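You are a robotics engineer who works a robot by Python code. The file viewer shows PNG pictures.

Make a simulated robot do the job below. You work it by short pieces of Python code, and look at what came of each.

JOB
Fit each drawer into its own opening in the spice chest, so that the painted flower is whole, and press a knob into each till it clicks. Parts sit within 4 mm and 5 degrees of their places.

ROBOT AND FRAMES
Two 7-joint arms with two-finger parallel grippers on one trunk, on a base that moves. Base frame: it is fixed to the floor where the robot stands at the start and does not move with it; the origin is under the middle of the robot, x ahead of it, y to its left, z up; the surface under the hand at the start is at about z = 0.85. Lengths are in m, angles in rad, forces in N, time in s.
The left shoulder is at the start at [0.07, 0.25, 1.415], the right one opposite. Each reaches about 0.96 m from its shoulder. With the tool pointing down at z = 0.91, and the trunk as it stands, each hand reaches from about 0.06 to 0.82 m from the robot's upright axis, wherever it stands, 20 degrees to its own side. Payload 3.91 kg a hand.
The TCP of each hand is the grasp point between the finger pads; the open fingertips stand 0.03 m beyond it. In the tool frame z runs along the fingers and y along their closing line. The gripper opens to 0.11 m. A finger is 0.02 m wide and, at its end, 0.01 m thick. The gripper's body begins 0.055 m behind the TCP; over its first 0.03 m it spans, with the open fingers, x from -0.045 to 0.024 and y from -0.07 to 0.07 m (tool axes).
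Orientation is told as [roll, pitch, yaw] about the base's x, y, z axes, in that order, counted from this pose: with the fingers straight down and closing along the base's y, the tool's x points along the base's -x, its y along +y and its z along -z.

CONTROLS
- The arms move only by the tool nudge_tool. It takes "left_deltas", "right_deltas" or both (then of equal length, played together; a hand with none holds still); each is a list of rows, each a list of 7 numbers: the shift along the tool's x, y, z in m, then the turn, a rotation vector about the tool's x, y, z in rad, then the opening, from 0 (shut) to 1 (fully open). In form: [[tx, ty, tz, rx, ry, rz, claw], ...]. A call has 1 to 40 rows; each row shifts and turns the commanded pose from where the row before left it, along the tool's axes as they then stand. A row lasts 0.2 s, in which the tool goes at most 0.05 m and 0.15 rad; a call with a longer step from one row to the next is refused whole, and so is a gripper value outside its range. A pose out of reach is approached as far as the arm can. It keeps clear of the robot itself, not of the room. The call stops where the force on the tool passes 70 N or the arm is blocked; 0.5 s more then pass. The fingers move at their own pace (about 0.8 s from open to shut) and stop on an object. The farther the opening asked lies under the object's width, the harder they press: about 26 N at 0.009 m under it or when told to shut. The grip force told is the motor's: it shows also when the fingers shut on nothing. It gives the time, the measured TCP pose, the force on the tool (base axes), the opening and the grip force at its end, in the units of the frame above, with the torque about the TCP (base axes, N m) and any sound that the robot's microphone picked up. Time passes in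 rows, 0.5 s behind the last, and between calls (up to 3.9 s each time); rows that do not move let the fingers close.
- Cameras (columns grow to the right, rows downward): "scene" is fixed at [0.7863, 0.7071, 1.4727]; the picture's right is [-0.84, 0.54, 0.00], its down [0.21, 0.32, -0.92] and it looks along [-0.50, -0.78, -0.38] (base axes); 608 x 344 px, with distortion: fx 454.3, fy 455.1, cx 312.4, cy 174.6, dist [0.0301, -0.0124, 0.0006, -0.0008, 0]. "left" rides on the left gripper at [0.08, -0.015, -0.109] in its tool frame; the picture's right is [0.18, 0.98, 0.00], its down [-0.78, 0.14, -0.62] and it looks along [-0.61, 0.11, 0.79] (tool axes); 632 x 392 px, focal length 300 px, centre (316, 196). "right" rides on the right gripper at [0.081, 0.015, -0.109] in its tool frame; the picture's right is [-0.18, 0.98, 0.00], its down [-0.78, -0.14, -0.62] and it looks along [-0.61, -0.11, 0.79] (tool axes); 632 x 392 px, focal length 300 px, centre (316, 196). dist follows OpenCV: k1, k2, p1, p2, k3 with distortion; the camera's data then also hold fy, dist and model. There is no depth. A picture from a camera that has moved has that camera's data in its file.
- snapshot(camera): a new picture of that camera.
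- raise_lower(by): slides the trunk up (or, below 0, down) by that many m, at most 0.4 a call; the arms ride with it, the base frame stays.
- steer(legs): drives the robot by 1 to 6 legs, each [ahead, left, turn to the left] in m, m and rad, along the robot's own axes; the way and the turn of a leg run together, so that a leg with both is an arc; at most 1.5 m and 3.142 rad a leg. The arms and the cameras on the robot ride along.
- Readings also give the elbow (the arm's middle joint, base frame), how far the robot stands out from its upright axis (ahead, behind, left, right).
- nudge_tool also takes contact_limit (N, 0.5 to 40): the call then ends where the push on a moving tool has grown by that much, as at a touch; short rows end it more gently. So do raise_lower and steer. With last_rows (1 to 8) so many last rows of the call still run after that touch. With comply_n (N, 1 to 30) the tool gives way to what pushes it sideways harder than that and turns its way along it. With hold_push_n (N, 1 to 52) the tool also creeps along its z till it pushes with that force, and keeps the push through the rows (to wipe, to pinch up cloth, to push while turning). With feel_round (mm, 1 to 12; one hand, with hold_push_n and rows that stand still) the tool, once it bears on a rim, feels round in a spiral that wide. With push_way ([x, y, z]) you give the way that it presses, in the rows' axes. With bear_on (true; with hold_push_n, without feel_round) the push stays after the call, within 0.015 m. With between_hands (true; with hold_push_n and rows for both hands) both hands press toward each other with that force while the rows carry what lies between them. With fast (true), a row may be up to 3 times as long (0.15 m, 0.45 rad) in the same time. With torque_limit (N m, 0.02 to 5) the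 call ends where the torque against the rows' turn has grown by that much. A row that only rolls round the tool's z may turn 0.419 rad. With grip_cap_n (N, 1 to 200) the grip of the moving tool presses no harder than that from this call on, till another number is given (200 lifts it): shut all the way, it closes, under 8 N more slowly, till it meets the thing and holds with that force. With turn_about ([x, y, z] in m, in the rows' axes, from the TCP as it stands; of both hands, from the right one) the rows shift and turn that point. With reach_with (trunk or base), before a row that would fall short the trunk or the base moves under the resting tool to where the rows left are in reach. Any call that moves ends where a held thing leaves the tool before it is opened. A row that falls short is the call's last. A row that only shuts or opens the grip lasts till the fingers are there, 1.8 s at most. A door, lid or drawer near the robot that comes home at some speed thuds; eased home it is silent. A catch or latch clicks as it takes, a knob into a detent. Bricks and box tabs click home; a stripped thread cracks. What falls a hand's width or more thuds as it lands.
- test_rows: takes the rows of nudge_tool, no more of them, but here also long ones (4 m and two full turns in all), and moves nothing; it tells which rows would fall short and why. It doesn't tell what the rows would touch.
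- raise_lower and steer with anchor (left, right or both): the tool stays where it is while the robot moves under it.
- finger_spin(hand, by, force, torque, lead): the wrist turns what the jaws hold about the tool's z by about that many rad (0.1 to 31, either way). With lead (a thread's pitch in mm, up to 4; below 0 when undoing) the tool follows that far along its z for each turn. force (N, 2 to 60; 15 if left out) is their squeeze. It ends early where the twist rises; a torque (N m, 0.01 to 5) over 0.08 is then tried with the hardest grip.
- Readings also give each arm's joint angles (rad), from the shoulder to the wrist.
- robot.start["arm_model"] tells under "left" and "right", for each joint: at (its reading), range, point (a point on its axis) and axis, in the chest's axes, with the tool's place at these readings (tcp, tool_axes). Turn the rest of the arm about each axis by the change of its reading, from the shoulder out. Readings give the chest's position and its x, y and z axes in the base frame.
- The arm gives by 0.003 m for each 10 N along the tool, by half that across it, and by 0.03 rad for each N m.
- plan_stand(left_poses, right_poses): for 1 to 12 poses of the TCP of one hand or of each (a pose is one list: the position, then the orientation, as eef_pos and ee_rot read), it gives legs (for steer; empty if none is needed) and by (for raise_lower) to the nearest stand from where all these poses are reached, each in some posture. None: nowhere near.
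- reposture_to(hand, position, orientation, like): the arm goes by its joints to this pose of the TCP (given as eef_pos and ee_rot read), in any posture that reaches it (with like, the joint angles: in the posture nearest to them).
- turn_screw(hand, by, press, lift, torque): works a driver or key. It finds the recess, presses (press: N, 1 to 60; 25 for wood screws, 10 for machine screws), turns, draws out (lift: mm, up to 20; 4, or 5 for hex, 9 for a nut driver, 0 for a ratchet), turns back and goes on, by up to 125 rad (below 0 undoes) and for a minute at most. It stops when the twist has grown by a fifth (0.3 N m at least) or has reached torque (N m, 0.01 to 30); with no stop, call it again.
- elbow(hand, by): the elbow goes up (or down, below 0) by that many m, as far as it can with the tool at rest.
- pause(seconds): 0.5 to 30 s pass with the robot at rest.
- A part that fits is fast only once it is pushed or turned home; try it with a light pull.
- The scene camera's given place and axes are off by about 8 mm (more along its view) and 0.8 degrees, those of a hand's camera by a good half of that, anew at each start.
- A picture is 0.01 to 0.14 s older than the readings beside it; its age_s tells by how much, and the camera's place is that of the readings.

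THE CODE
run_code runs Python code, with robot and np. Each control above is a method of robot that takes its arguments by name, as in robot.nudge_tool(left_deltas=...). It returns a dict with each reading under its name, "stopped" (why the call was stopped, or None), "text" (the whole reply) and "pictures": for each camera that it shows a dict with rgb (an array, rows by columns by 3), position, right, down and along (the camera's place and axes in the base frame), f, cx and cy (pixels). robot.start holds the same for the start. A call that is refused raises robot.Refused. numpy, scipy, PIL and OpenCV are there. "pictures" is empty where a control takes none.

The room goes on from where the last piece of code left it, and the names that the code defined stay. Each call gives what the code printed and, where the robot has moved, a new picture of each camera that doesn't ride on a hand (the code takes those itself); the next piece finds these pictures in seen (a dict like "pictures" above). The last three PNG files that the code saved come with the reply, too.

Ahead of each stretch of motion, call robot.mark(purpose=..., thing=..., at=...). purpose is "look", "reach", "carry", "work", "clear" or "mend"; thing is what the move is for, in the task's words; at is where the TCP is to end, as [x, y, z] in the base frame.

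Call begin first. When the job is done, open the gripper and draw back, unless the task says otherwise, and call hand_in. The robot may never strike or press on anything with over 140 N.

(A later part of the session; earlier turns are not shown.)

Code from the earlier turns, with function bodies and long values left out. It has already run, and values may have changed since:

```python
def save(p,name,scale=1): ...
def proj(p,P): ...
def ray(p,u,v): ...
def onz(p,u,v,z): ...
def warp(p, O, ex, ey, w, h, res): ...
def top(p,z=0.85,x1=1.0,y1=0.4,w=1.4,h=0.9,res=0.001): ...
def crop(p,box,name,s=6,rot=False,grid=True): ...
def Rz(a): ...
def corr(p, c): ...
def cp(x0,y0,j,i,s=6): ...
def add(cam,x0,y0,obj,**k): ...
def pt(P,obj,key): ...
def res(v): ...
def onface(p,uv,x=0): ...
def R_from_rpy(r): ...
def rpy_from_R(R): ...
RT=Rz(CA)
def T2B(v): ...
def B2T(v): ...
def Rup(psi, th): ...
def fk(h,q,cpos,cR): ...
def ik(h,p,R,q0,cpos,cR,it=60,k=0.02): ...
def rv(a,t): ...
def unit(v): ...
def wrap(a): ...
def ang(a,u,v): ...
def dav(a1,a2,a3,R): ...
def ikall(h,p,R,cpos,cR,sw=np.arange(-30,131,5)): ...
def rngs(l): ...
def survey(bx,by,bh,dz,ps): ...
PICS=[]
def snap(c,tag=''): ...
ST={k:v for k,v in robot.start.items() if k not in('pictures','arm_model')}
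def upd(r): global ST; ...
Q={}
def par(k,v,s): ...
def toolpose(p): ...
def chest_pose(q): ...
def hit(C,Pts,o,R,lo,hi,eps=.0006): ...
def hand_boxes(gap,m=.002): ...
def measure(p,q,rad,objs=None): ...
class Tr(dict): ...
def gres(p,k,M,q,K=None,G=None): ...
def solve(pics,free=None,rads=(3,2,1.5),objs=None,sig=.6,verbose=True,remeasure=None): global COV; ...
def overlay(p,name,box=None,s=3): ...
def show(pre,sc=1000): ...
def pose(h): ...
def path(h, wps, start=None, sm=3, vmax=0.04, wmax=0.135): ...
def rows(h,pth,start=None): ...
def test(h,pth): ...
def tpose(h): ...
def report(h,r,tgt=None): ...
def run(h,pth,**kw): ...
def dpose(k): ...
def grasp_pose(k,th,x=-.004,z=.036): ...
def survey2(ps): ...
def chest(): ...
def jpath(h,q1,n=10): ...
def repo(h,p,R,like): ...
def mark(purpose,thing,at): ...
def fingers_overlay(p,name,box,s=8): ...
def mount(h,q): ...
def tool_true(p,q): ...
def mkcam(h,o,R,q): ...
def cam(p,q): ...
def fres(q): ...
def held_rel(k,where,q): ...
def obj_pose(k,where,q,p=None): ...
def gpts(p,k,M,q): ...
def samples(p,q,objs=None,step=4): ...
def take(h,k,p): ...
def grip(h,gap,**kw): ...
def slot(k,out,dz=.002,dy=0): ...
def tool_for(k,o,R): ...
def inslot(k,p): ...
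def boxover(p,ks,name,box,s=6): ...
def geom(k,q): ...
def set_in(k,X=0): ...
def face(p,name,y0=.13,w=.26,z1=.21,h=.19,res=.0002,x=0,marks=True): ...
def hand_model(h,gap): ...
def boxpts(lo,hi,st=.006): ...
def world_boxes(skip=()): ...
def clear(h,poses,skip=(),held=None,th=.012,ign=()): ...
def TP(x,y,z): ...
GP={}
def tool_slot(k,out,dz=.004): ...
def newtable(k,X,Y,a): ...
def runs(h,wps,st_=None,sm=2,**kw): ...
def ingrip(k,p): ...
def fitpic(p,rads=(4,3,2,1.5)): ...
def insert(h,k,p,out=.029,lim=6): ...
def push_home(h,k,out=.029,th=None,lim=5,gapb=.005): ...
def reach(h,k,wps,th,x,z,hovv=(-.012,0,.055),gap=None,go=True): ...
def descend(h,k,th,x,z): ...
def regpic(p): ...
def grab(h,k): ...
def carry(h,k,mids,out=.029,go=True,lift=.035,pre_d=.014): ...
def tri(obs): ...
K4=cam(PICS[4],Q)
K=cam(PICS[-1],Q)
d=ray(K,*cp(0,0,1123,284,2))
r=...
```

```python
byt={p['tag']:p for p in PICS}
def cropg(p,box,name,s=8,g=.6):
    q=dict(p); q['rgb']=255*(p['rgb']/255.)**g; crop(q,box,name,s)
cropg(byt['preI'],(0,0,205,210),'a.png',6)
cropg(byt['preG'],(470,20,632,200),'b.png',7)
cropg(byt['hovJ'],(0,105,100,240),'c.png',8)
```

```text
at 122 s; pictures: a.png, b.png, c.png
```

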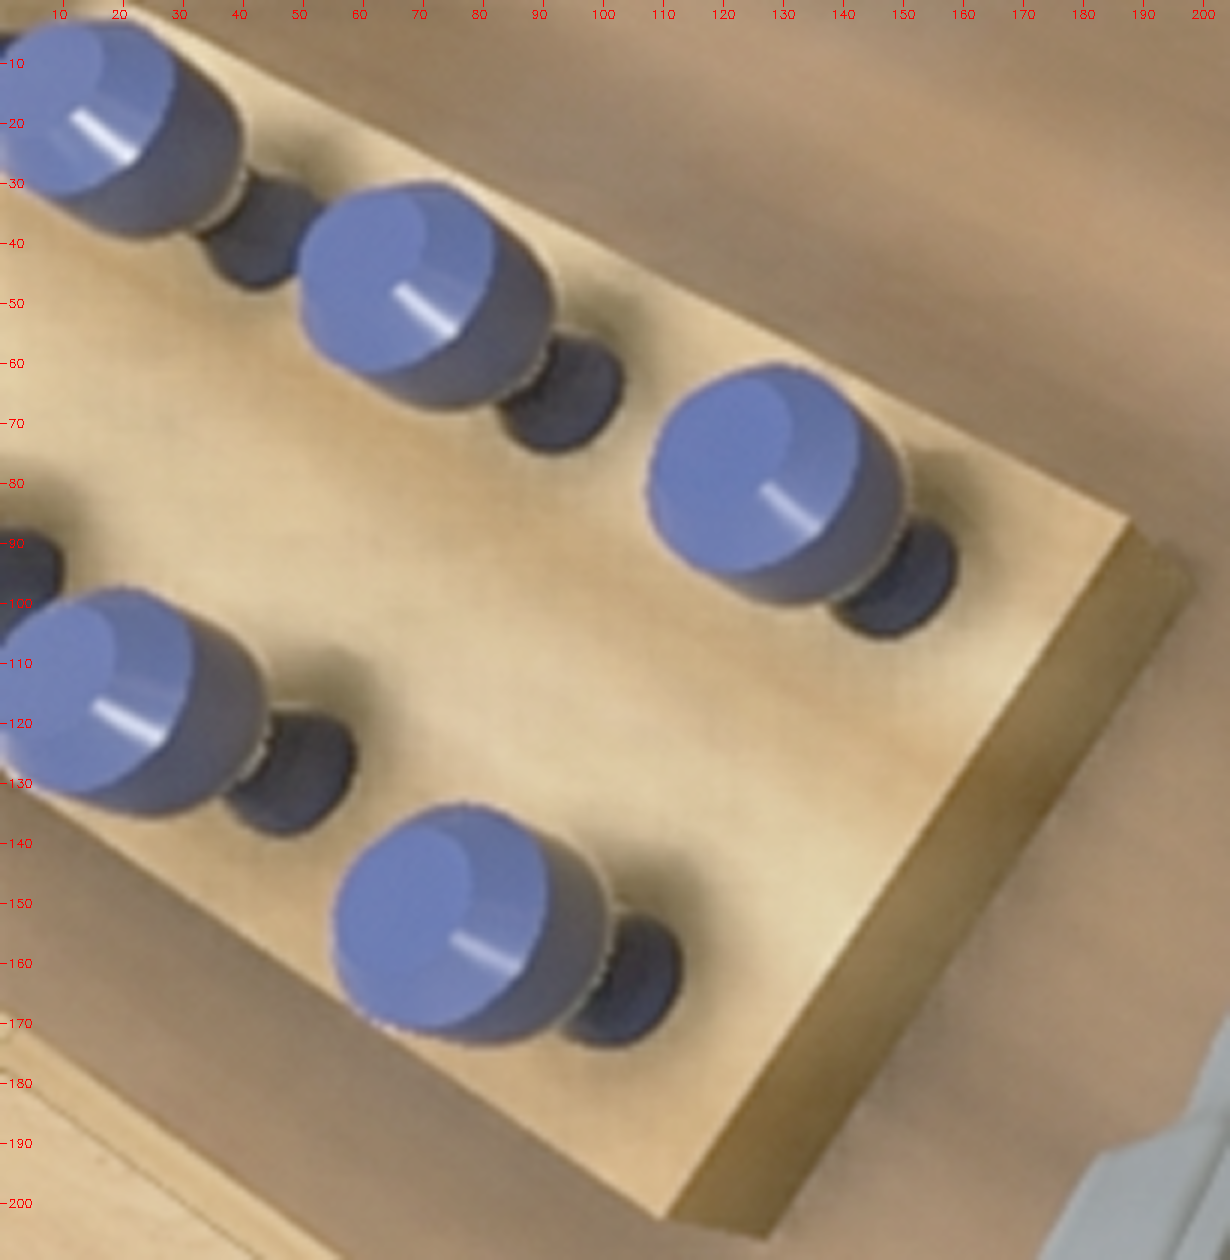

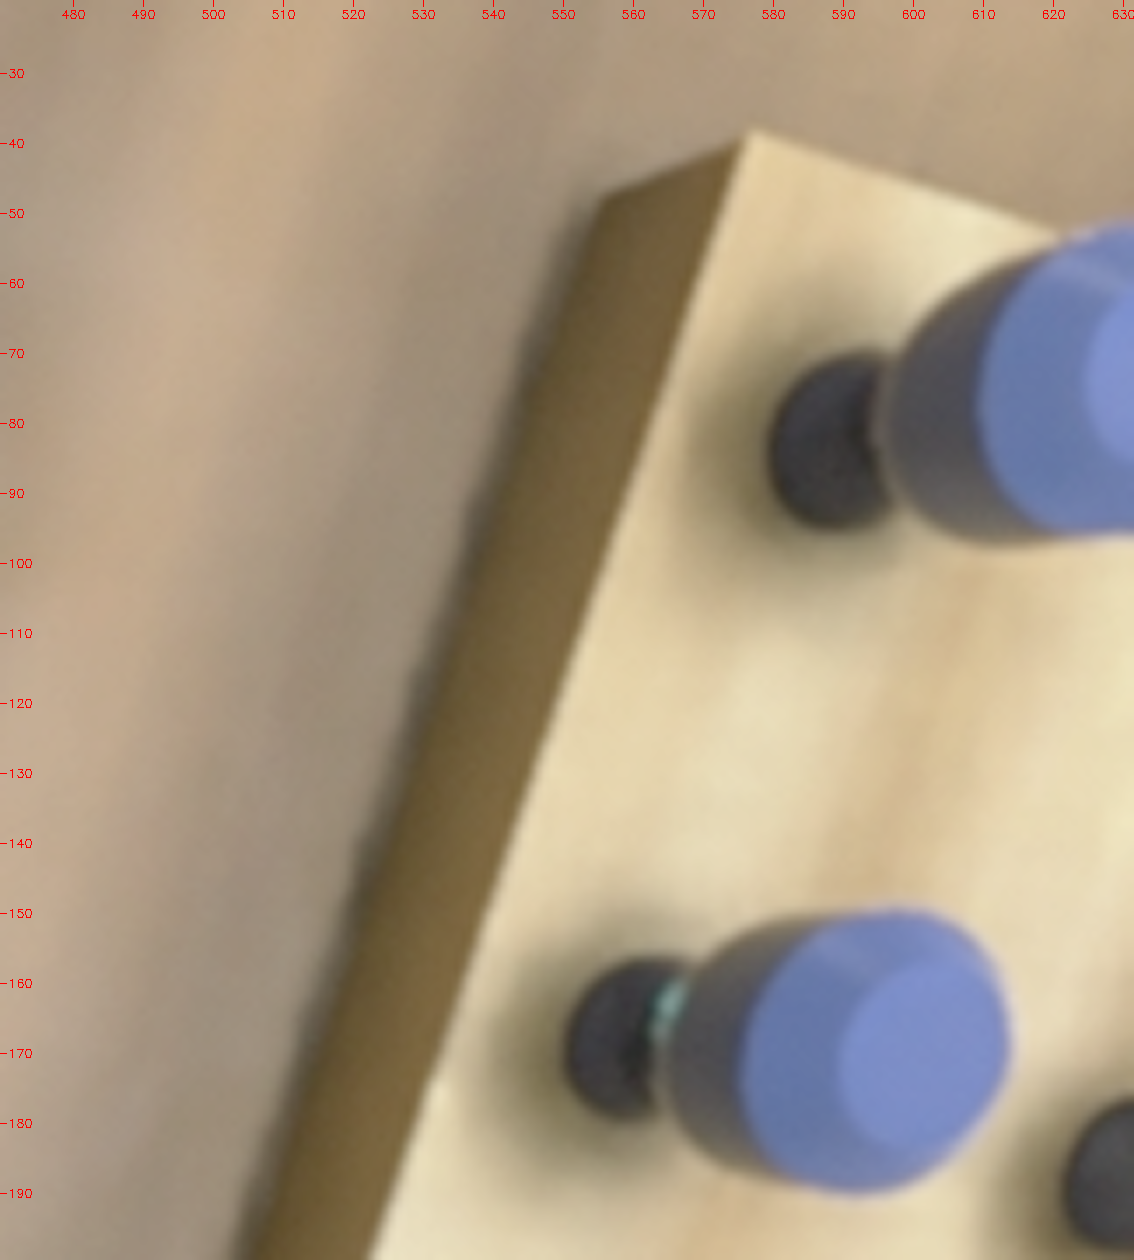

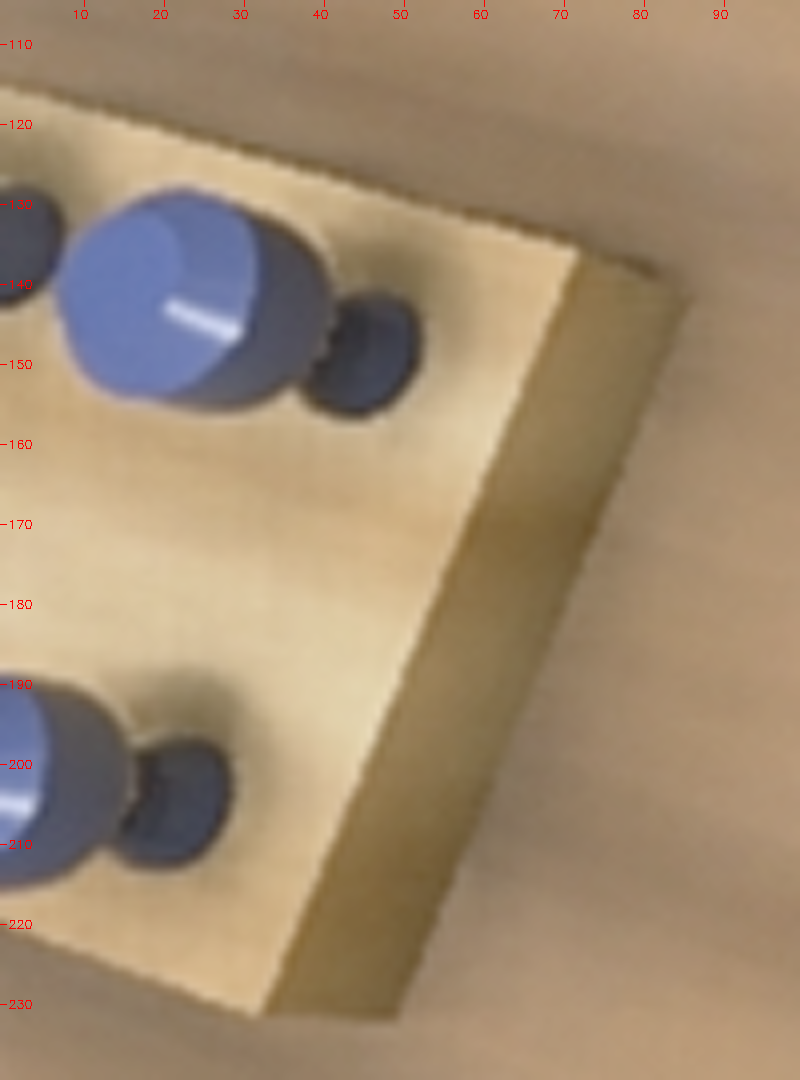

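```python
X,e=tri([(byt['preI'],cp(0,0,1130,519,6)),(byt['preG'],cp(470,20,750,129,7)),(byt['hovJ'],cp(0,105,582,249,8))]); print('board corner',B2T(X),X[2]-.85,e)
X,e=tri([(byt['preI'],cp(0,0,666,1219,6)),(byt['hovJ'],cp(0,105,264,1015,8))]); print('board corner',B2T(X),X[2]-.85,e)
X,e=tri([(byt['preI'],cp(0,0,722,452,6)),(byt['hovJ'],cp(0,105,122,282,8))]); print('knob top',B2T(X),X[2]-.85,e)
p0,R0_=pose('right')
for th in (12,20):
    GP['D']=grasp_pose('D',th,x=.004,z=.043); gp,gR=GP['D']
    clear('right',[(gp,gR,.092/.11)],skip='D',th=.02)
    survey2([('right','D',gp,gR),('left','D',gp,gR)])
wps=[(p0+RT@[-.05,0,0],R0_,None,.6),(TP(.47,-.13,.12),Rup(-80,20),.06),(TP(.43,-.04,.12),Rup(-170,20),.09),(gp+[0,0,.055],gR,.092)]
pth=path('right',wps); print(len(pth),test('right',pth)); clear('right',pth)
```

```text
board corner [ 0.3802 -0.3079  0.0048] 0.012693211144313543 [array([ 0.8, -0.2]), array([0.3, 0.4]), array([-0.3,  0.1])]
board corner [ 0.2961 -0.3078  0.0045] 0.01236207539077161 [array([ 0.1, -0.1]), array([-0. ,  0.1])]
knob top [ 0.3627 -0.2842  0.0255] 0.03332012191470002 [array([-0.1, -0.4]), array([0.2, 0.3])]
clearance {('finger', 'table'): (np.float64(11.6), 0), ('finger', 'knobs'): (np.float64(2.1), 0)} of 1
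right D j6+ 45..130 j6- 20..130
      40 [ 0.3  -0.14 -0.9   1.43  0.36 -1.78  1.3 ] [ 0.18 -0.28  0.19]
      70 [ 0.59  0.01 -1.29  1.43  0.78 -1.59  1.59] [ 0.27 -0.35  0.23]
      70 [ 0.59  0.01 -1.29  1.43 -2.36  1.59 -1.55] [ 0.27 -0.35  0.23]
      100 [ 0.92  0.03 -1.71  1.43  1.14 -1.3   1.8 ] [ 0.36 -0.37  0.31]
      100 [ 0.92  0.03 -1.71  1.43 -2.    1.3  -1.34] [ 0.36 -0.37  0.31]
left D j6+ 45..130 j6- 45..130
      70 [ 0.5   0.54 -1.18  1.81  0.81 -1.68  0.78] [0.31 0.32 0.25]
      70 [ 0.5   0.54 -1.18  1.81 -2.33  1.68 -2.37] [0.31 0.32 0.25]
      100 [ 0.97  0.58 -1.77  1.81  1.1  -1.33  1.02] [0.42 0.32 0.36]
      100 [ 0.97  0.58 -1.77  1.81 -2.04  1.33 -2.12] [0.42 0.32 0.36]
clearance {('finger', 'table'): (np.float64(11.4), 0), ('finger', 'knobs'): (np.float64(2.1), 0)} of 1
right D j6+ 30..130 j6- 20..130
      40 [ 0.34 -0.13 -0.88  1.37  0.52 -1.79  1.29] [ 0.2  -0.29  0.19]
      40 [ 0.34 -0.13 -0.88  1.37 -2.62  1.79 -1.85] [ 0.2  -0.29  0.19]
      70 [ 0.62  0.01 -1.28  1.37  0.95 -1.56  1.54] [ 0.28 -0.36  0.24]
      70 [ 0.62  0.01 -1.28  1.37 -2.19  1.56 -1.6 ] [ 0.28 -0.36  0.24]
      100 [ 0.94  0.04 -1.71  1.37  1.32 -1.25  1.69] [ 0.36 -0.38  0.32]
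      100 [ 0.94  0.04 -1.71  1.37 -1.82  1.25 -1.45] [ 0.36 -0.38  0.32]
left D j6+ 55..130 j6- 55..130
      70 [ 0.54  0.5  -1.19  1.73  0.92 -1.76  0.76] [0.33 0.3  0.25]
      70 [ 0.54  0.5  -1.19  1.73 -2.22  1.76 -2.38] [0.33 0.3  0.25]
      100 [ 0.98  0.53 -1.77  1.73  1.25 -1.4   0.95] [0.43 0.3  0.36]
      100 [ 0.98  0.53 -1.77  1.73 -1.89  1.4  -2.19] [0.43 0.3  0.36]
33 every row is in reach
clearance {('finger', 'chest'): (np.float64(4.9), 0)} of 33
at 122 s; pictures: scene
```

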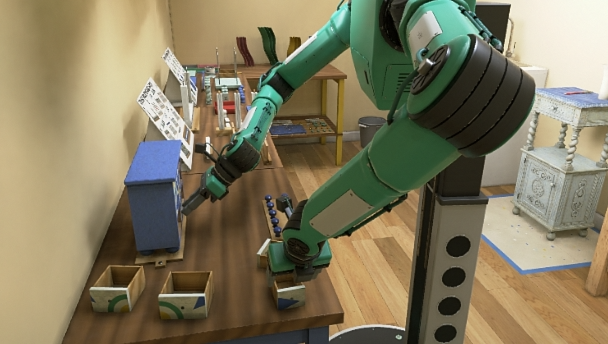

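```python
KN={(i,j):[.3627-.05*i,-.2842+.05*j] for i in range(2) for j in range(5)}
KLEFT=set(KN)
_wb=world_boxes
def world_boxes(skip=()):
    W=[w for w in _wb(skip) if w[0]!='knobs']; o=T2B([0,0,Q['zt']])
    W.append(('board',o,RT,(.296,-.308,0),(.3805,-.06,.0127)))
    for n in KLEFT:
        if n not in skip: x,y=KN[n]; W.append(('knob%d%d'%n,o,RT,(x-.0095,y-.0095,0),(x+.0095,y+.0095,.034)))
    return W
p0,R0_=pose('right')
reach('right','D',[(p0+RT@[-.05,0,0],R0_,None,.6),(TP(.47,-.13,.115),Rup(-80,22),.06),(TP(.43,-.04,.115),Rup(-170,20),.09)],20,.002,.045,gap=.092,hovv=(-.004,0,.055))
```

```text
clearance {('finger', 'chest'): (np.float64(4.9), 0)} of 33
Traceback (most recent call last):
  File "code50", line 12, in <module>
    reach('right','D',[(p0+RT@[-.05,0,0],R0_,None,.6),(TP(.47,-.13,.115),Rup(-80,22),.06),(TP(.43,-.04,.115),Rup(-170,20),.09)],20,.002,.045,gap=.092,hovv=(-.004,0,.055))
    ~~~~~^^^^^^^^^^^^^^^^^^^^^^^^^^^^^^^^^^^^^^^^^^^^^^^^^^^^^^^^^^^^^^^^^^^^^^^^^^^^^^^^^^^^^^^^^^^^^^^^^^^^^^^^^^^^^^^^^^^^^^^^^^^^^^^^^^^^^^^^^^^^^^^^^^^^^^^^^^^^^^^^^
  File "code33", line 7, in reach
    clear(h,pth,th=.015); clear(h,[(gp,gR,gap/.11)],skip=k,th=.015); t=test(h,pth+[(gp,gR,gap/.11)]) if len(pth)<40 else 'long %d'%len(pth); print(t)
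                          ~~~~~^^^^^^^^^^^^^^^^^^^^^^^^^^^^^^^^^^^^
  File "code24", line 24, in clear
    W=world_boxes(skip); worst={}
  File "code50", line 9, in world_boxes
    if n not in skip: x,y=KN[n]; W.append(('knob%d%d'%n,o,RT,(x-.0095,y-.0095,0),(x+.0095,y+.0095,.034)))
       ^^^^^^^^^^^^^
TypeError: 'in <string>' requires string as left operand, not tuple
at 122 s; pictures: none, as the robot has not moved
```

```python
_wb2=world_boxes
def world_boxes(skip=()): return _wb2(list(skip))
reach('right','D',[(p0+RT@[-.05,0,0],R0_,None,.6),(TP(.47,-.13,.115),Rup(-80,22),.06),(TP(.43,-.04,.115),Rup(-170,20),.09)],20,.002,.045,gap=.092,hovv=(-.004,0,.055))
```

```text
clearance {('finger', 'chest'): (np.float64(4.9), 0)} of 33
clearance {('finger', 'table'): (np.float64(13.4), 0), ('finger', 'board'): (np.float64(3.5), 0), ('finger', 'knob04'): (np.float64(14.5), 0)} of 1
every row is in reach
right stop=None T=[ 0.4122 -0.0099  0.0927] gap=0.0912 F=[-0.2  0.   0.1] q=[ 0.66  0.03 -1.25  1.49  0.98 -1.67  1.63] elb=[ 0.29 -0.37  0.25] err mm=[-1.4 -0.4  0.4] deg=[-0.17  0.02 -0.42]
    time: 128.8 | right joints allow a turn about the tool's z of: [1.571, -4.712]
hovD {'C': 16, 'D': 104} res 0.18 dp [-0.5 -0.3 -0.   1.  -0.6 -2.3]
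{'D.table.X': '411.6±0.2', 'D.table.Y': '-8.7±0.2', 'D.table.a': '2667.2±1.4'}
at 129 s; pictures: scene, a.png
```

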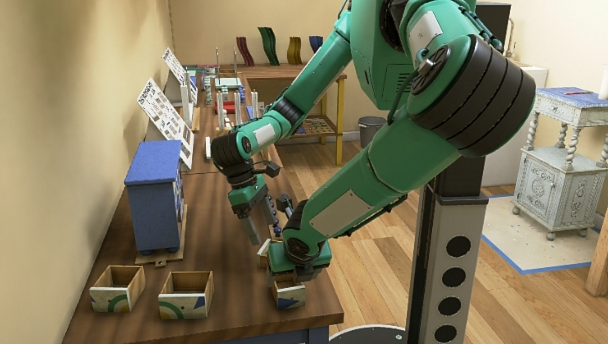

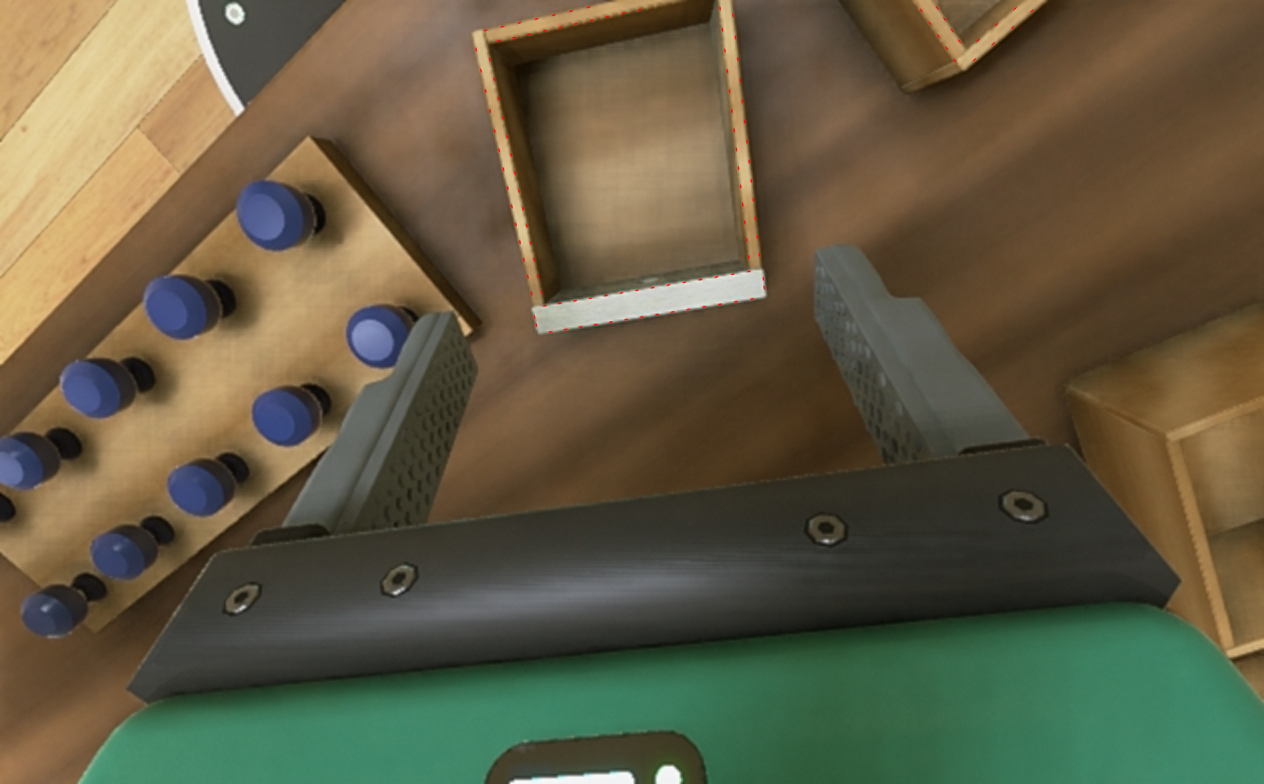

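```python
if descend('right','D',20,.002,.045):
    grab('right','D')
    carry('right','D',[(TP(.425,-.04,.13),Rup(-175,20),None),(TP(.45,-.17,.18),Rup(-80,20),None)],out=.029,lift=.05)
```

```text
right stop=None T=[ 0.4109 -0.0062  0.037 ] gap=0.0912 F=[-0.  -0.8  0. ] q=[ 0.62  0.01 -1.29  1.37  0.95 -1.56  1.55] elb=[ 0.28 -0.36  0.24] err mm=[ 1.   1.6 -0.3] deg=[-0.05 -0.11  0.16]
    time: 130.2 | right joints allow a turn about the tool's z of: [1.571, -4.712]
preD {'C': 3, 'D': 85} res 0.15 dp [ 0.4 -0.5  0.1  0.4  0.1  0.1]
tcp in drawer mm [ 2.3 -1.4 44.7] yaw err deg 0.12 roll 0.03
right stop=None T=[ 0.4111 -0.0062  0.0372] gap=0.0739 F=[-0.2 -0.2  1. ] q=[ 0.62  0.01 -1.29  1.37  0.95 -1.56  1.55] elb=[ 0.28 -0.36  0.24]
    time: 130.8 | right joints allow a turn about the tool's z of: [1.571, -4.712]
    grip force 24.8
heldD {'C': 4, 'D': 85} res 0.15 dp [ 0.5 -0.1  1.   0.1  0.1 -0.3]
{'D.held6.x': '0.5±0.4', 'D.held6.y': '-0.0±0.3', 'D.held6.z': '-0.2±0.4', 'D.held6.r': '0.0±3.8', 'D.held6.p': '-0.4±4.4', 'D.held6.a': '6.1±2.4'}
clearance {('finger', 'board'): (np.float64(14.4), 0), ('held', 'table'): (np.float64(4.0), 0), ('held', 'chest'): (np.float64(10.7), 33)} of 34
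34 every row is in reach
right stop=None T=[ 0.5069 -0.2696  0.1967] gap=0.0739 F=[-0.1 -0.6 -0.1] q=[ 1.52  0.6  -2.04  2.04  0.9  -1.1  -1.6 ] elb=[ 0.35 -0.59  0.53] err mm=[-0.2 -0.4  0.8] deg=[ 0.08 -0.38 -0.16]
    time: 138.1 | right joints allow a turn about the tool's z of: [6.109, -1.745]
insD {'C': 14, 'D': 55, 'c': 67} res 0.26 dp [ 0.4  0.8  0.4 -0.4  0.7  1.5]
D front [-102.2   -1.3    4.1] back [-12.9  -1.7   4.6] rpy deg [ 0.13 -0.34 -0.27]
{'D.held6.x': '0.5±0.3', 'D.held6.y': '-0.1±0.3', 'D.held6.z': '-0.2±0.3', 'D.held6.r': '0.2±3.7', 'D.held6.p': '-0.1±4.0', 'D.held6.a': '5.9±2.0'}
at 138 s; pictures: scene, b.png, a.png
```

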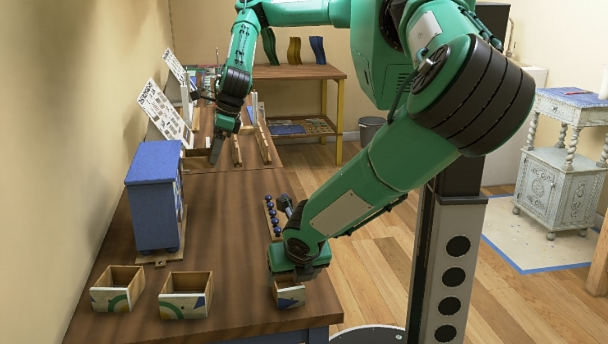

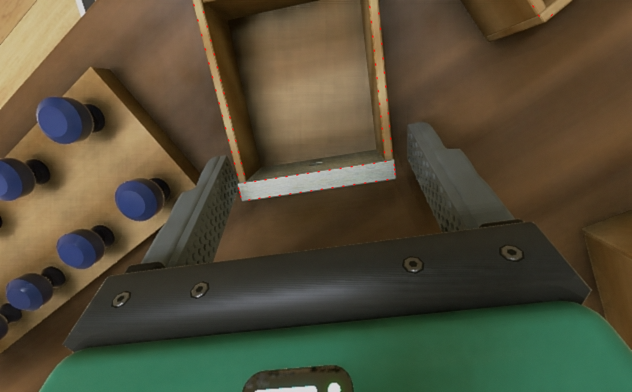

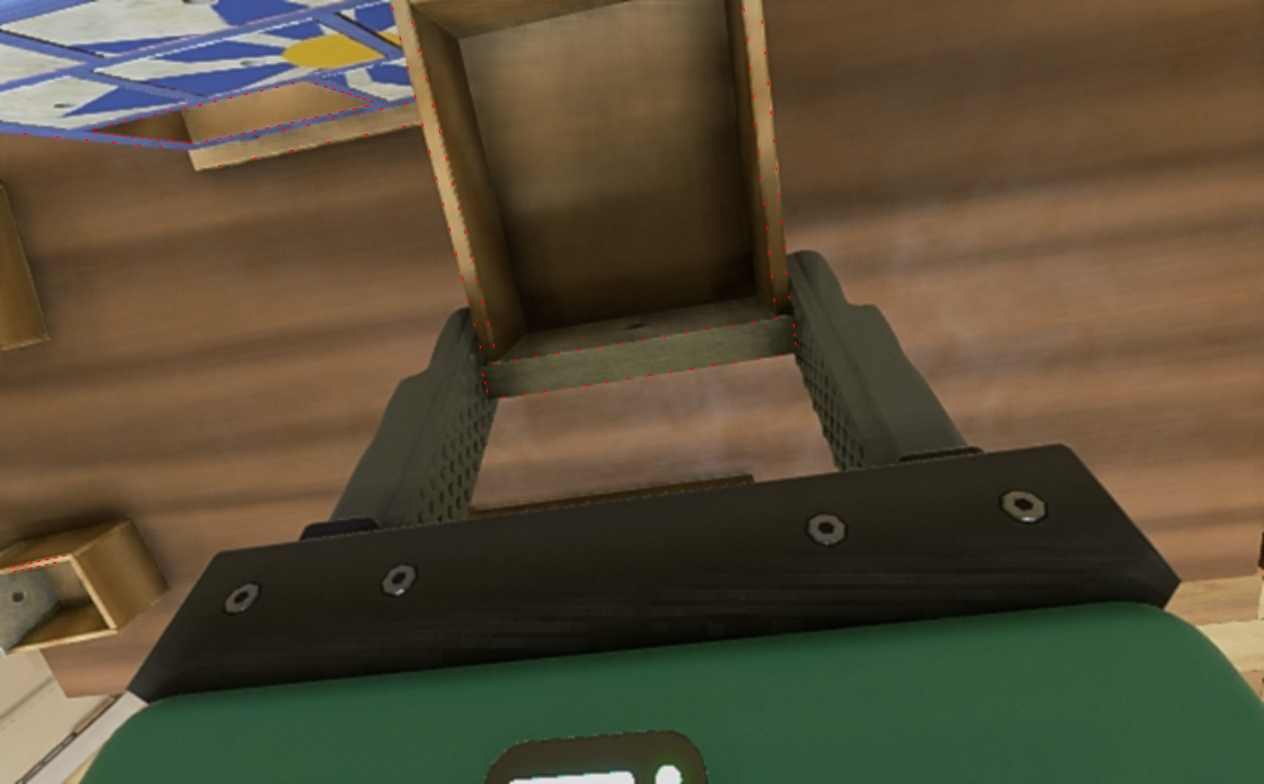

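```python
r=insert('right','D',PICS[-1],out=.029)
if not r['stopped']:
    r=push_home('right','D',out=.03,th=35)
```

```text
right stop=None T=[ 0.579  -0.2686  0.1946] gap=0.0739 F=[-0.6 -1.2 -0.5] q=[ 1.53  0.52 -2.02  1.81  1.03 -1.02 -1.76] elb=[ 0.37 -0.57  0.54] err mm=[-2.   0.4 -0.6] deg=[ 0.15  0.21 -0.04]
    time: 141.8 | right joints allow a turn about the tool's z of: [5.934, -1.396]
clearance {('finger', 'chest'): (np.float64(0.3), 5)} of 6
right stop=None T=[ 0.549  -0.2685  0.1839] gap=0.0455 F=[ 0.5 -0.1  0.9] q=[ 1.44  0.58 -2.05  1.98  0.54 -1.1  -1.46] elb=[ 0.35 -0.59  0.51] err mm=[ 1.2  0.6 -0.9] deg=[-0.24  0.11  0.03]
    time: 144.0 | right joints allow a turn about the tool's z of: [6.109, -1.92]
right stop=stopped in row 9 (right hand): the force on the tool changed by as much as was asked; the commanded pose now lies on the row's line, as far along as the tool got T=[ 0.5826 -0.2678  0.1851] gap=0.0455 F=[-0.7 -0.4  0. ] q=[ 1.48  0.55 -2.05  1.9   0.6  -1.04 -1.5 ] elb=[ 0.36 -0.58  0.52] err mm=[-4.3  0.7  1.2] deg=[-0.05 -0.   -0.03]
    time: 146.4 | right joints allow a turn about the tool's z of: [6.109, -1.92] | stopped in row 9 (right hand): the force on the tool changed by as much as was asked; the commanded pose now lies on the row's line, as far along as the tool got
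tip beyond face mm -0.3035121215419785
at 146 s; pictures: scene
```

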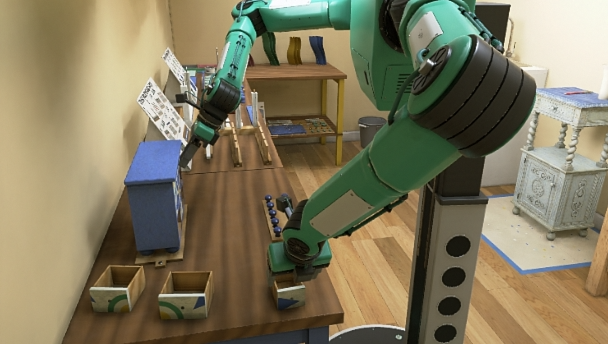

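```python
def survey3(ps,dz,sws=(60,80,100,120)):
    cpos,cR=chest(); cpos=cpos+[0,0,dz]; print('dz',dz)
    for h,k,p,R in ps:
        r=[x for x in ikall(h,p,R,cpos,cR) if x[2]>0.05]
        print(' ',h,k,'j6+',rngs([x[0] for x in r if x[1][5]>0]),'j6-',rngs([x[0] for x in r if x[1][5]<0]))
        for x in r:
            if x[0] in sws and (x[1][5]>0)==(h=='left'): print('       ',x[0],x[1].round(2),B2T(x[3]).round(2))
GP['A']=grasp_pose('A',42,x=-.003,z=.043); GP['B']=grasp_pose('B',42,x=-.003,z=.043); GP['C']=grasp_pose('C',33,x=-.002,z=.04)
ps=[('left','A',*GP['A']),('left','Ains',*tool_slot('A',.11)),('left','Bins',*tool_slot('B',.11)),('left','Cins',*tool_slot('C',.11))]
ps+=[('right','k%d%d %d'%(*n,a),TP(*KN[n],.045),Rup(a,-35)) for n in [(0,0),(1,4)] for a in (-45,-70)]
ps+=[('right','kins',TP(.54,-.27,.09),Rup(0,55)),('right','kins',TP(.54,-.1,.19),Rup(0,55))]
print(ST['trunk travel left (down, up)'],ST['chest position'])
for dz in (0,-.12): survey3(ps,dz,(80,110))
```

```text
[-0.852, 0.088] [-0.0149, -0.0809, 1.4138]
dz 0
  left A j6+ -25..130 j6- -30..115
        80 [ 0.99  0.46 -1.38  0.46 -0.97  1.27 -1.99] [0.44 0.27 0.36]
        110 [ 1.11  0.45 -1.95  0.46 -0.43  1.19 -2.08] [0.46 0.27 0.39]
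  left Ains j6+ 20..60,120..130 j6- 20..130
  left Bins j6+ 0..55,130..130 j6- 0..130
  left Cins j6+ 20..35,90..130 j6- 20..130
        110 [ 1.15 -0.04 -1.83  1.55 -2.55  1.52  1.91] [0.47 0.07 0.39]
  right k00 -45 j6+ 30..130 j6- 30..130
        80 [ 0.65  0.74 -1.33  1.7   1.49 -1.29 -1.69] [ 0.2  -0.61  0.32]
        110 [ 1.15  0.7  -2.03  1.7   1.84 -0.88 -1.74] [ 0.3  -0.62  0.42]
  right k00 -70 j6+ 5..130 j6- 5..130
        80 [ 0.58  0.84 -1.31  1.8   1.45 -1.01 -1.34] [ 0.16 -0.64  0.32]
        110 [ 1.15  0.79 -2.08  1.8   1.78 -0.59 -1.36] [ 0.27 -0.64  0.43]
  right k14 -45 j6+ 15..130 j6- 15..130
        80 [ 0.58  0.38 -1.4   1.73  1.23 -1.28 -1.3 ] [ 0.24 -0.49  0.24]
        110 [ 0.99  0.35 -1.91  1.73  1.51 -0.88 -1.21] [ 0.34 -0.5   0.34]
  right k14 -70 j6+ 5..130 j6- -5..130
        80 [ 0.51  0.47 -1.39  1.84  1.04 -1.06 -0.87] [ 0.2  -0.52  0.24]
        110 [ 0.95  0.43 -1.93  1.84  1.18 -0.67 -0.62] [ 0.32 -0.53  0.34]
  right kins j6+ - j6- -15..-10,10..130
        80 [ 0.57  0.63 -1.36  1.82 -0.28 -1.04 -1.71] [ 0.2  -0.58  0.28]
        110 [ 1.05  0.59 -1.98  1.82 -0.19 -1.14 -1.24] [ 0.31 -0.58  0.38]
  right kins j6+ 5..60 j6- 5..130
        80 [ 0.71  0.27 -1.42  1.86 -0.18 -1.45 -1.8 ] [ 0.29 -0.46  0.26]
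        110 [ 1.13  0.24 -1.86  1.86  0.07 -1.48 -1.36] [ 0.38 -0.46  0.38]
dz -0.12
  left A j6+ -15..130 j6- -15..115
        80 [ 1.09  0.69 -1.35  0.93 -1.04  1.26 -1.68] [0.43 0.36 0.29]
        110 [ 1.37  0.67 -2.01  0.93 -0.51  1.09 -1.86] [0.46 0.35 0.36]
  left Ains j6+ 20..45,100..130 j6- 20..130
        110 [ 1.21 -0.03 -1.81  1.68 -2.64  1.67  1.95] [0.48 0.08 0.29]
  left Bins j6+ 0..40,105..130 j6- 0..130
        110 [ 1.24  0.35 -1.88  2.06 -2.73  1.66  1.99] [0.49 0.23 0.3 ]
  left Cins j6+ 20..25,70..130 j6- 20..130
        80 [ 1.05 -0.02 -1.45  1.71 -2.66  1.84  1.65] [0.45 0.08 0.24]
        110 [ 1.43 -0.04 -1.81  1.71 -2.28  1.58  1.98] [0.5  0.07 0.38]
  right k00 -45 j6+ 45..130 j6- 45..130
        80 [ 0.81  0.84 -1.31  1.95  1.61 -1.39 -1.51] [ 0.21 -0.65  0.25]
        110 [ 1.41  0.79 -2.07  1.95  1.92 -0.95 -1.61] [ 0.29 -0.64  0.38]
  right k00 -70 j6+ 25..125 j6- 25..125
        80 [ 0.73  0.95 -1.27  2.05  1.52 -1.13 -1.15] [ 0.17 -0.67  0.26]
        110 [ 1.43  0.89 -2.14  2.05  1.81 -0.67 -1.21] [ 0.26 -0.67  0.39]
  right k14 -45 j6+ 40..130 j6- 40..130
        80 [ 0.76  0.42 -1.4   1.98  1.36 -1.36 -1.07] [ 0.28 -0.52  0.17]
        110 [ 1.22  0.38 -1.9   1.98  1.6  -0.91 -1.03] [ 0.37 -0.52  0.3 ]
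  right k14 -70 j6+ 20..130 j6- 20..130
        80 [ 0.69  0.5  -1.39  2.1   1.12 -1.19 -0.63] [ 0.25 -0.54  0.16]
        110 [ 1.18  0.47 -1.92  2.1   1.23 -0.75 -0.42] [ 0.35 -0.54  0.29]
  right kins j6+ - j6- 15..130
        80 [ 0.74  0.7  -1.35  2.08 -0.06 -1.25 -1.81] [ 0.23 -0.61  0.2 ]
        110 [ 1.29  0.65 -2.    2.08  0.03 -1.25 -1.32] [ 0.32 -0.6   0.34]
  right kins j6+ 5..35,110..130 j6- 5..130
        80 [ 0.98  0.26 -1.43  2.04  0.07 -1.67 -1.77] [ 0.36 -0.46  0.22]
        110 [ 1.42  0.23 -1.84  2.04  0.35 -1.57 -1.32] [ 0.42 -0.46  0.37]
at 146 s; pictures: none, as the robot has not moved
```

```python
p0,R0_=pose('right'); park=(TP(.39,-.46,.15),Rup(-55,-30))
pth=path('right',[(p0+RT@[-.045,0,0],R0_,None,.6),(*park,.04)])
clear('right',pth,th=.03); t=test('right',pth+[(TP(*KN[0,0],.05),Rup(-55,-35),.36)][:0]); print(t)
if t.startswith('every'):
    mark('clear','drawer',park[0]); run('right',pth)
    p=snap('right','park'); regpic(p); overlay(p,'a.png',s=2)
    p=snap('left','hovC2'); fitpic(p)
    gp,gR=GP['C']; ins=tool_slot('C',.103); end=tool_slot('C',.0)
    pth2=path('left',[(gp,gR,None),(gp+[0,0,.06],gR,None),(TP(.44,-.02,.14),Rup(-45,33),None),(*ins,None),(*end,None)],sm=.01)
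    print(len(pth2),test('left',pth2))
```

```text
clearance {('finger', 'chest'): (np.float64(5.5), 0)} of 16
every row is in reach
right stop=None T=[ 0.3903 -0.4624  0.1407] gap=0.0410 F=[ 0.3 -0.1 -0.1] q=[ 1.39  1.1  -2.02  1.8   1.93 -1.06 -1.86] elb=[ 0.19 -0.72  0.51] err mm=[ 0.3 -2.4 -1.8] deg=[ 0.38 -0.1   0.61]
    time: 150.7 | right joints allow a turn about the tool's z of: [4.887, -1.047]
hovC2 {'B': 12, 'C': 116} res 0.27 dp [ 0.8  0.6  0.6  0.1  0.4 -0.7]
18 every row is in reach
at 151 s; pictures: scene, a.png
```

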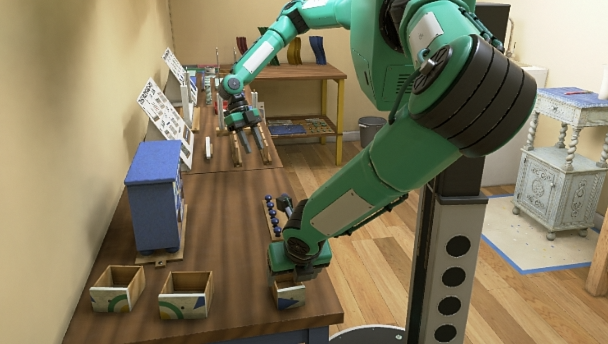

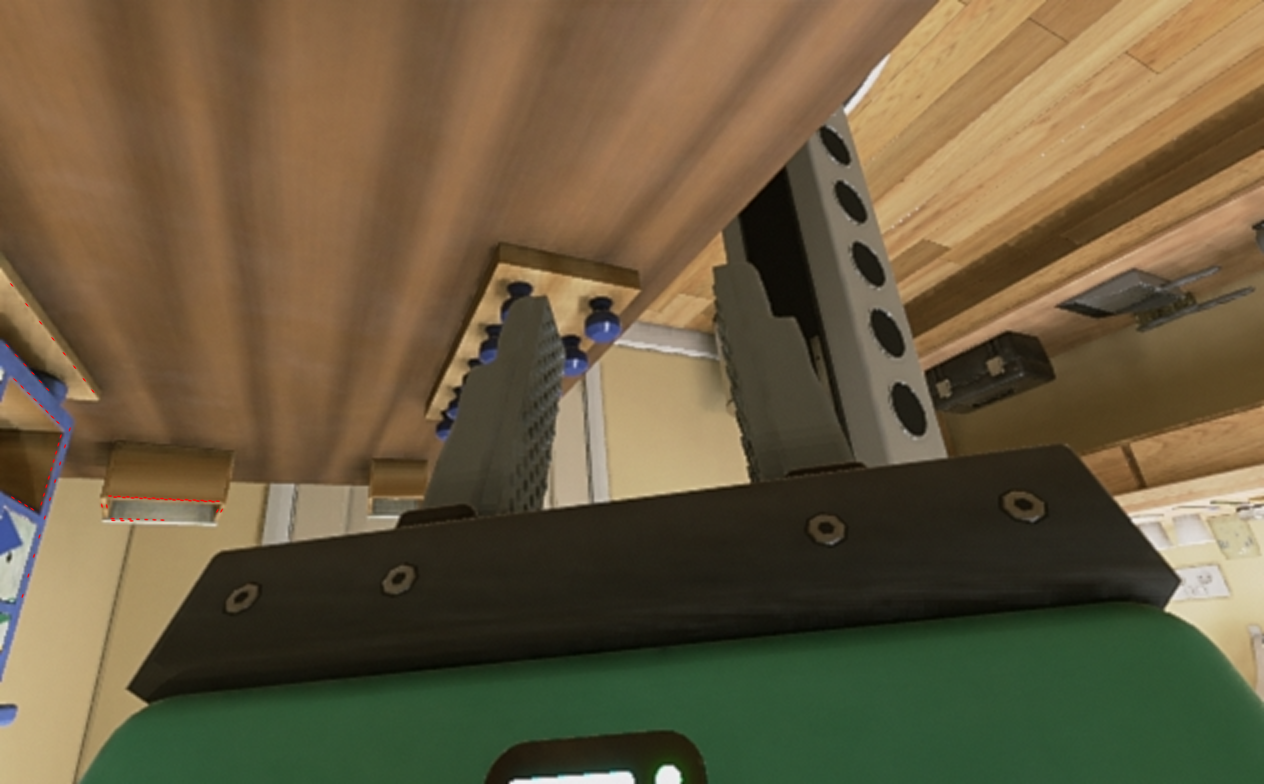

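```python
if descend('left','C',33,-.002,.04):
    grab('left','C')
    carry('left','C',[(TP(.41,.07,.125),Rup(-60,33),None),(TP(.46,-.16,.145),Rup(-15,33),None)],out=.029)
```

```text
left stop=None T=[0.3722 0.1903 0.0303] gap=0.0791 F=[ 0.1  0.8 -0.1] q=[ 1.04  1.26 -2.15  1.96 -1.68  0.2  -0.87] elb=[0.27 0.51 0.48] err mm=[ 0.5  2.  -2.1] deg=[-0.06 -0.    0.23]
    time: 152.3 | left joints allow a turn about the tool's z of: [2.618, -3.84]
preC {'C': 90} res 0.22 dp [ 1.6  0.5  0.5  0.2  0.5 -0.4]
tcp in drawer mm [-2.5  0.1 38.5] yaw err deg 0.30 roll -0.00
left stop=None T=[0.3721 0.1899 0.0304] gap=0.0582 F=[ 0.5 -0.5  0.2] q=[ 1.04  1.26 -2.15  1.96 -1.68  0.2  -0.87] elb=[0.27 0.51 0.48]
    time: 153.1 | left joints allow a turn about the tool's z of: [2.618, -3.84]
    grip force 25.9
heldC {'C': 90} res 0.27 dp [-0.3 -0.3  0.1  0.1 -0.2  0. ]
{'C.held7.x': '-0.3±0.6', 'C.held7.y': '0.1±0.4', 'C.held7.z': '-0.1±0.4', 'C.held7.r': '0.1±3.9', 'C.held7.p': '1.5±4.1', 'C.held7.a': '1.8±2.5'}
clearance {('finger', 'table'): (np.float64(12.0), 0), ('held', 'table'): (np.float64(3.8), 0), ('held', 'chest'): (np.float64(14.3), 18)} of 19
19 left hand would fall short: row 10, 11, 12 (row 10: joint 5 at its end (1 is at the shoulder); short by 0.024 m and 0.07 rad; another posture of the arm reaches the last pose; with reach_with the robot looks for a place from which the rows are in reach)
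at 153 s; pictures: scene, b.png
```

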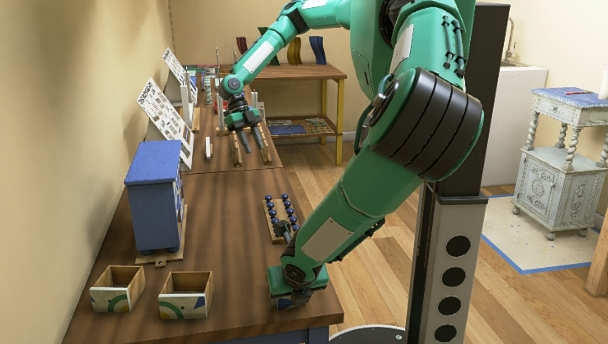

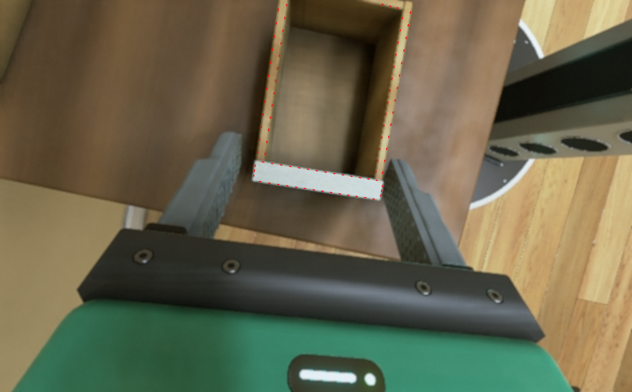

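```python
opts={'a':[(TP(.44,-.02,.14),Rup(-45,33),None)],
'b':[(TP(.43,.02,.14),Rup(-65,33),None),(TP(.48,-.19,.15),Rup(-25,33),None)],
'c':[(TP(.43,.04,.14),Rup(-60,27),None),(TP(.48,-.17,.15),Rup(-20,27),None)]}
for n,m in opts.items(): print(n); carry('left','C',m,go=False)
```

```text
a
clearance {('finger', 'table'): (np.float64(12.0), 0), ('held', 'table'): (np.float64(3.8), 0), ('held', 'chest'): (np.float64(14.3), 18)} of 19
19 every row is in reach
b
clearance {('finger', 'table'): (np.float64(12.0), 0), ('held', 'table'): (np.float64(3.8), 0), ('held', 'chest'): (np.float64(14.3), 19)} of 20
20 every row is in reach
c
clearance {('finger', 'table'): (np.float64(12.0), 0), ('held', 'table'): (np.float64(3.8), 0), ('held', 'chest'): (np.float64(14.3), 18)} of 19
19 every row is in reach
at 153 s; pictures: scene
```

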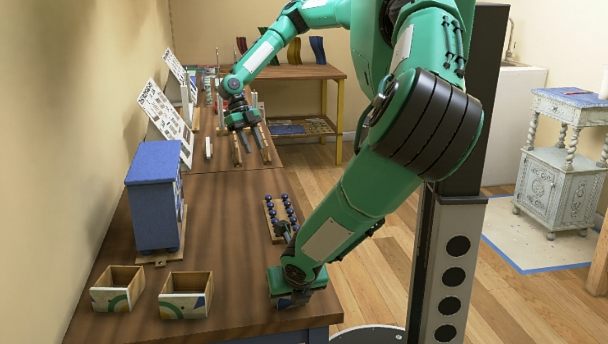

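```python
carry('left','C',[(TP(.44,0,.14),Rup(-55,29),None)],out=.029)
```

```text
clearance {('finger', 'table'): (np.float64(12.0), 0), ('held', 'table'): (np.float64(3.8), 0), ('held', 'chest'): (np.float64(14.3), 18)} of 19
19 every row is in reach
left stop=None T=[ 0.5006 -0.2781  0.1387] gap=0.0582 F=[0.7 0.5 0. ] q=[ 1.02  0.   -1.69  1.56 -2.69  1.58  1.79] elb=[0.45 0.09 0.35] err mm=[-2.5 -0.9  1.9] deg=[-0.14 -0.11 -0.25]
    time: 157.9 | left joints allow a turn about the tool's z of: [5.411, -1.396]
insC {'C': 91, 'c': 47} res 0.30 dp [ 0.1 -0.5  1.6 -0.5  0.5  2.2]
C front [-104.     0.3    4.5] back [-14.7  -0.4   4.6] rpy deg [-0.02 -0.04 -0.45]
{'C.held7.x': '-0.3±0.4', 'C.held7.y': '0.2±0.3', 'C.held7.z': '-0.2±0.3', 'C.held7.r': '-0.0±3.8', 'C.held7.p': '2.6±3.5', 'C.held7.a': '0.1±1.8'}
at 158 s; pictures: scene, a.png
```

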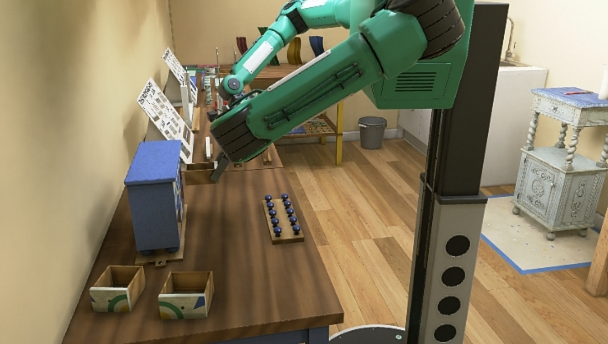

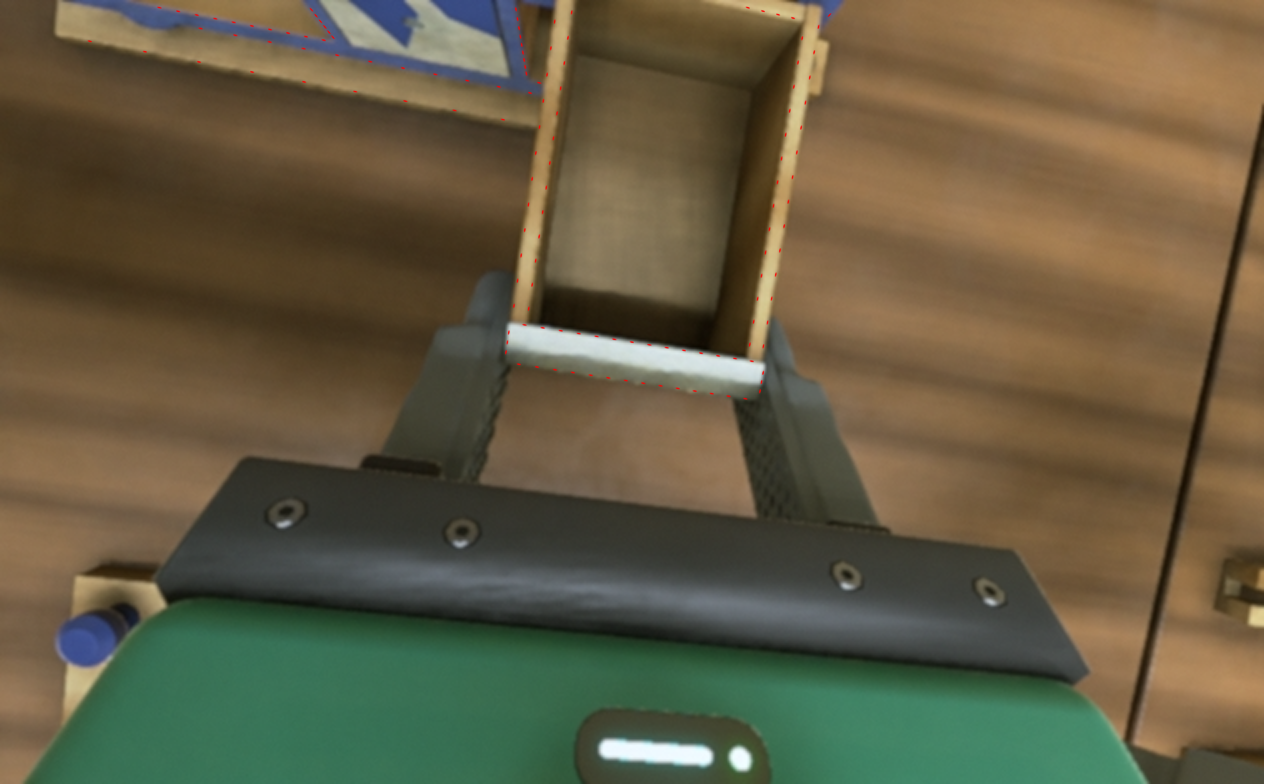

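```python
r=insert('left','C',PICS[-1],out=.029)
if not r['stopped']:
    r=push_home('left','C',out=.03)
```

```text
left stop=None T=[ 0.5769 -0.2772  0.1375] gap=0.0582 F=[-0.1 -0.4 -0.3] q=[ 1.15 -0.   -1.76  1.4  -2.55  1.4   1.76] elb=[0.47 0.08 0.39] err mm=[-0.   0.1  1.6] deg=[-0.    0.12  0.1 ]
    time: 161.7 | left joints allow a turn about the tool's z of: [5.236, -1.396]
clearance {('finger', 'chest'): (np.float64(0.1), 5)} of 6
left stop=None T=[ 0.5499 -0.2794  0.1356] gap=0.0301 F=[-1.5 -0.2  0. ] q=[ 1.14 -0.01 -1.77  1.45 -2.57  1.45  1.8 ] elb=[0.47 0.08 0.39] err mm=[ 1.4 -2.  -1.4] deg=[0.1  0.   0.06]
    time: 163.6 | left joints allow a turn about the tool's z of: [5.236, -1.396]
left stop=stopped in row 9 (left hand): the force on the tool changed by as much as was asked; the commanded pose now lies on the row's line, as far along as the tool got T=[ 0.5828 -0.2772  0.1363] gap=0.0301 F=[-0.5 -0.4 -0.2] q=[ 1.15 -0.01 -1.75  1.37 -2.55  1.4   1.74] elb=[0.47 0.08 0.39] err mm=[-4.7  2.2  0.7] deg=[ 0.   -0.   -0.06]
    time: 166.1 | left joints allow a turn about the tool's z of: [5.061, -1.396] | stopped in row 9 (left hand): the force on the tool changed by as much as was asked; the commanded pose now lies on the row's line, as far along as the tool got
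tip beyond face mm -0.7336920927689485
at 166 s; pictures: scene
```

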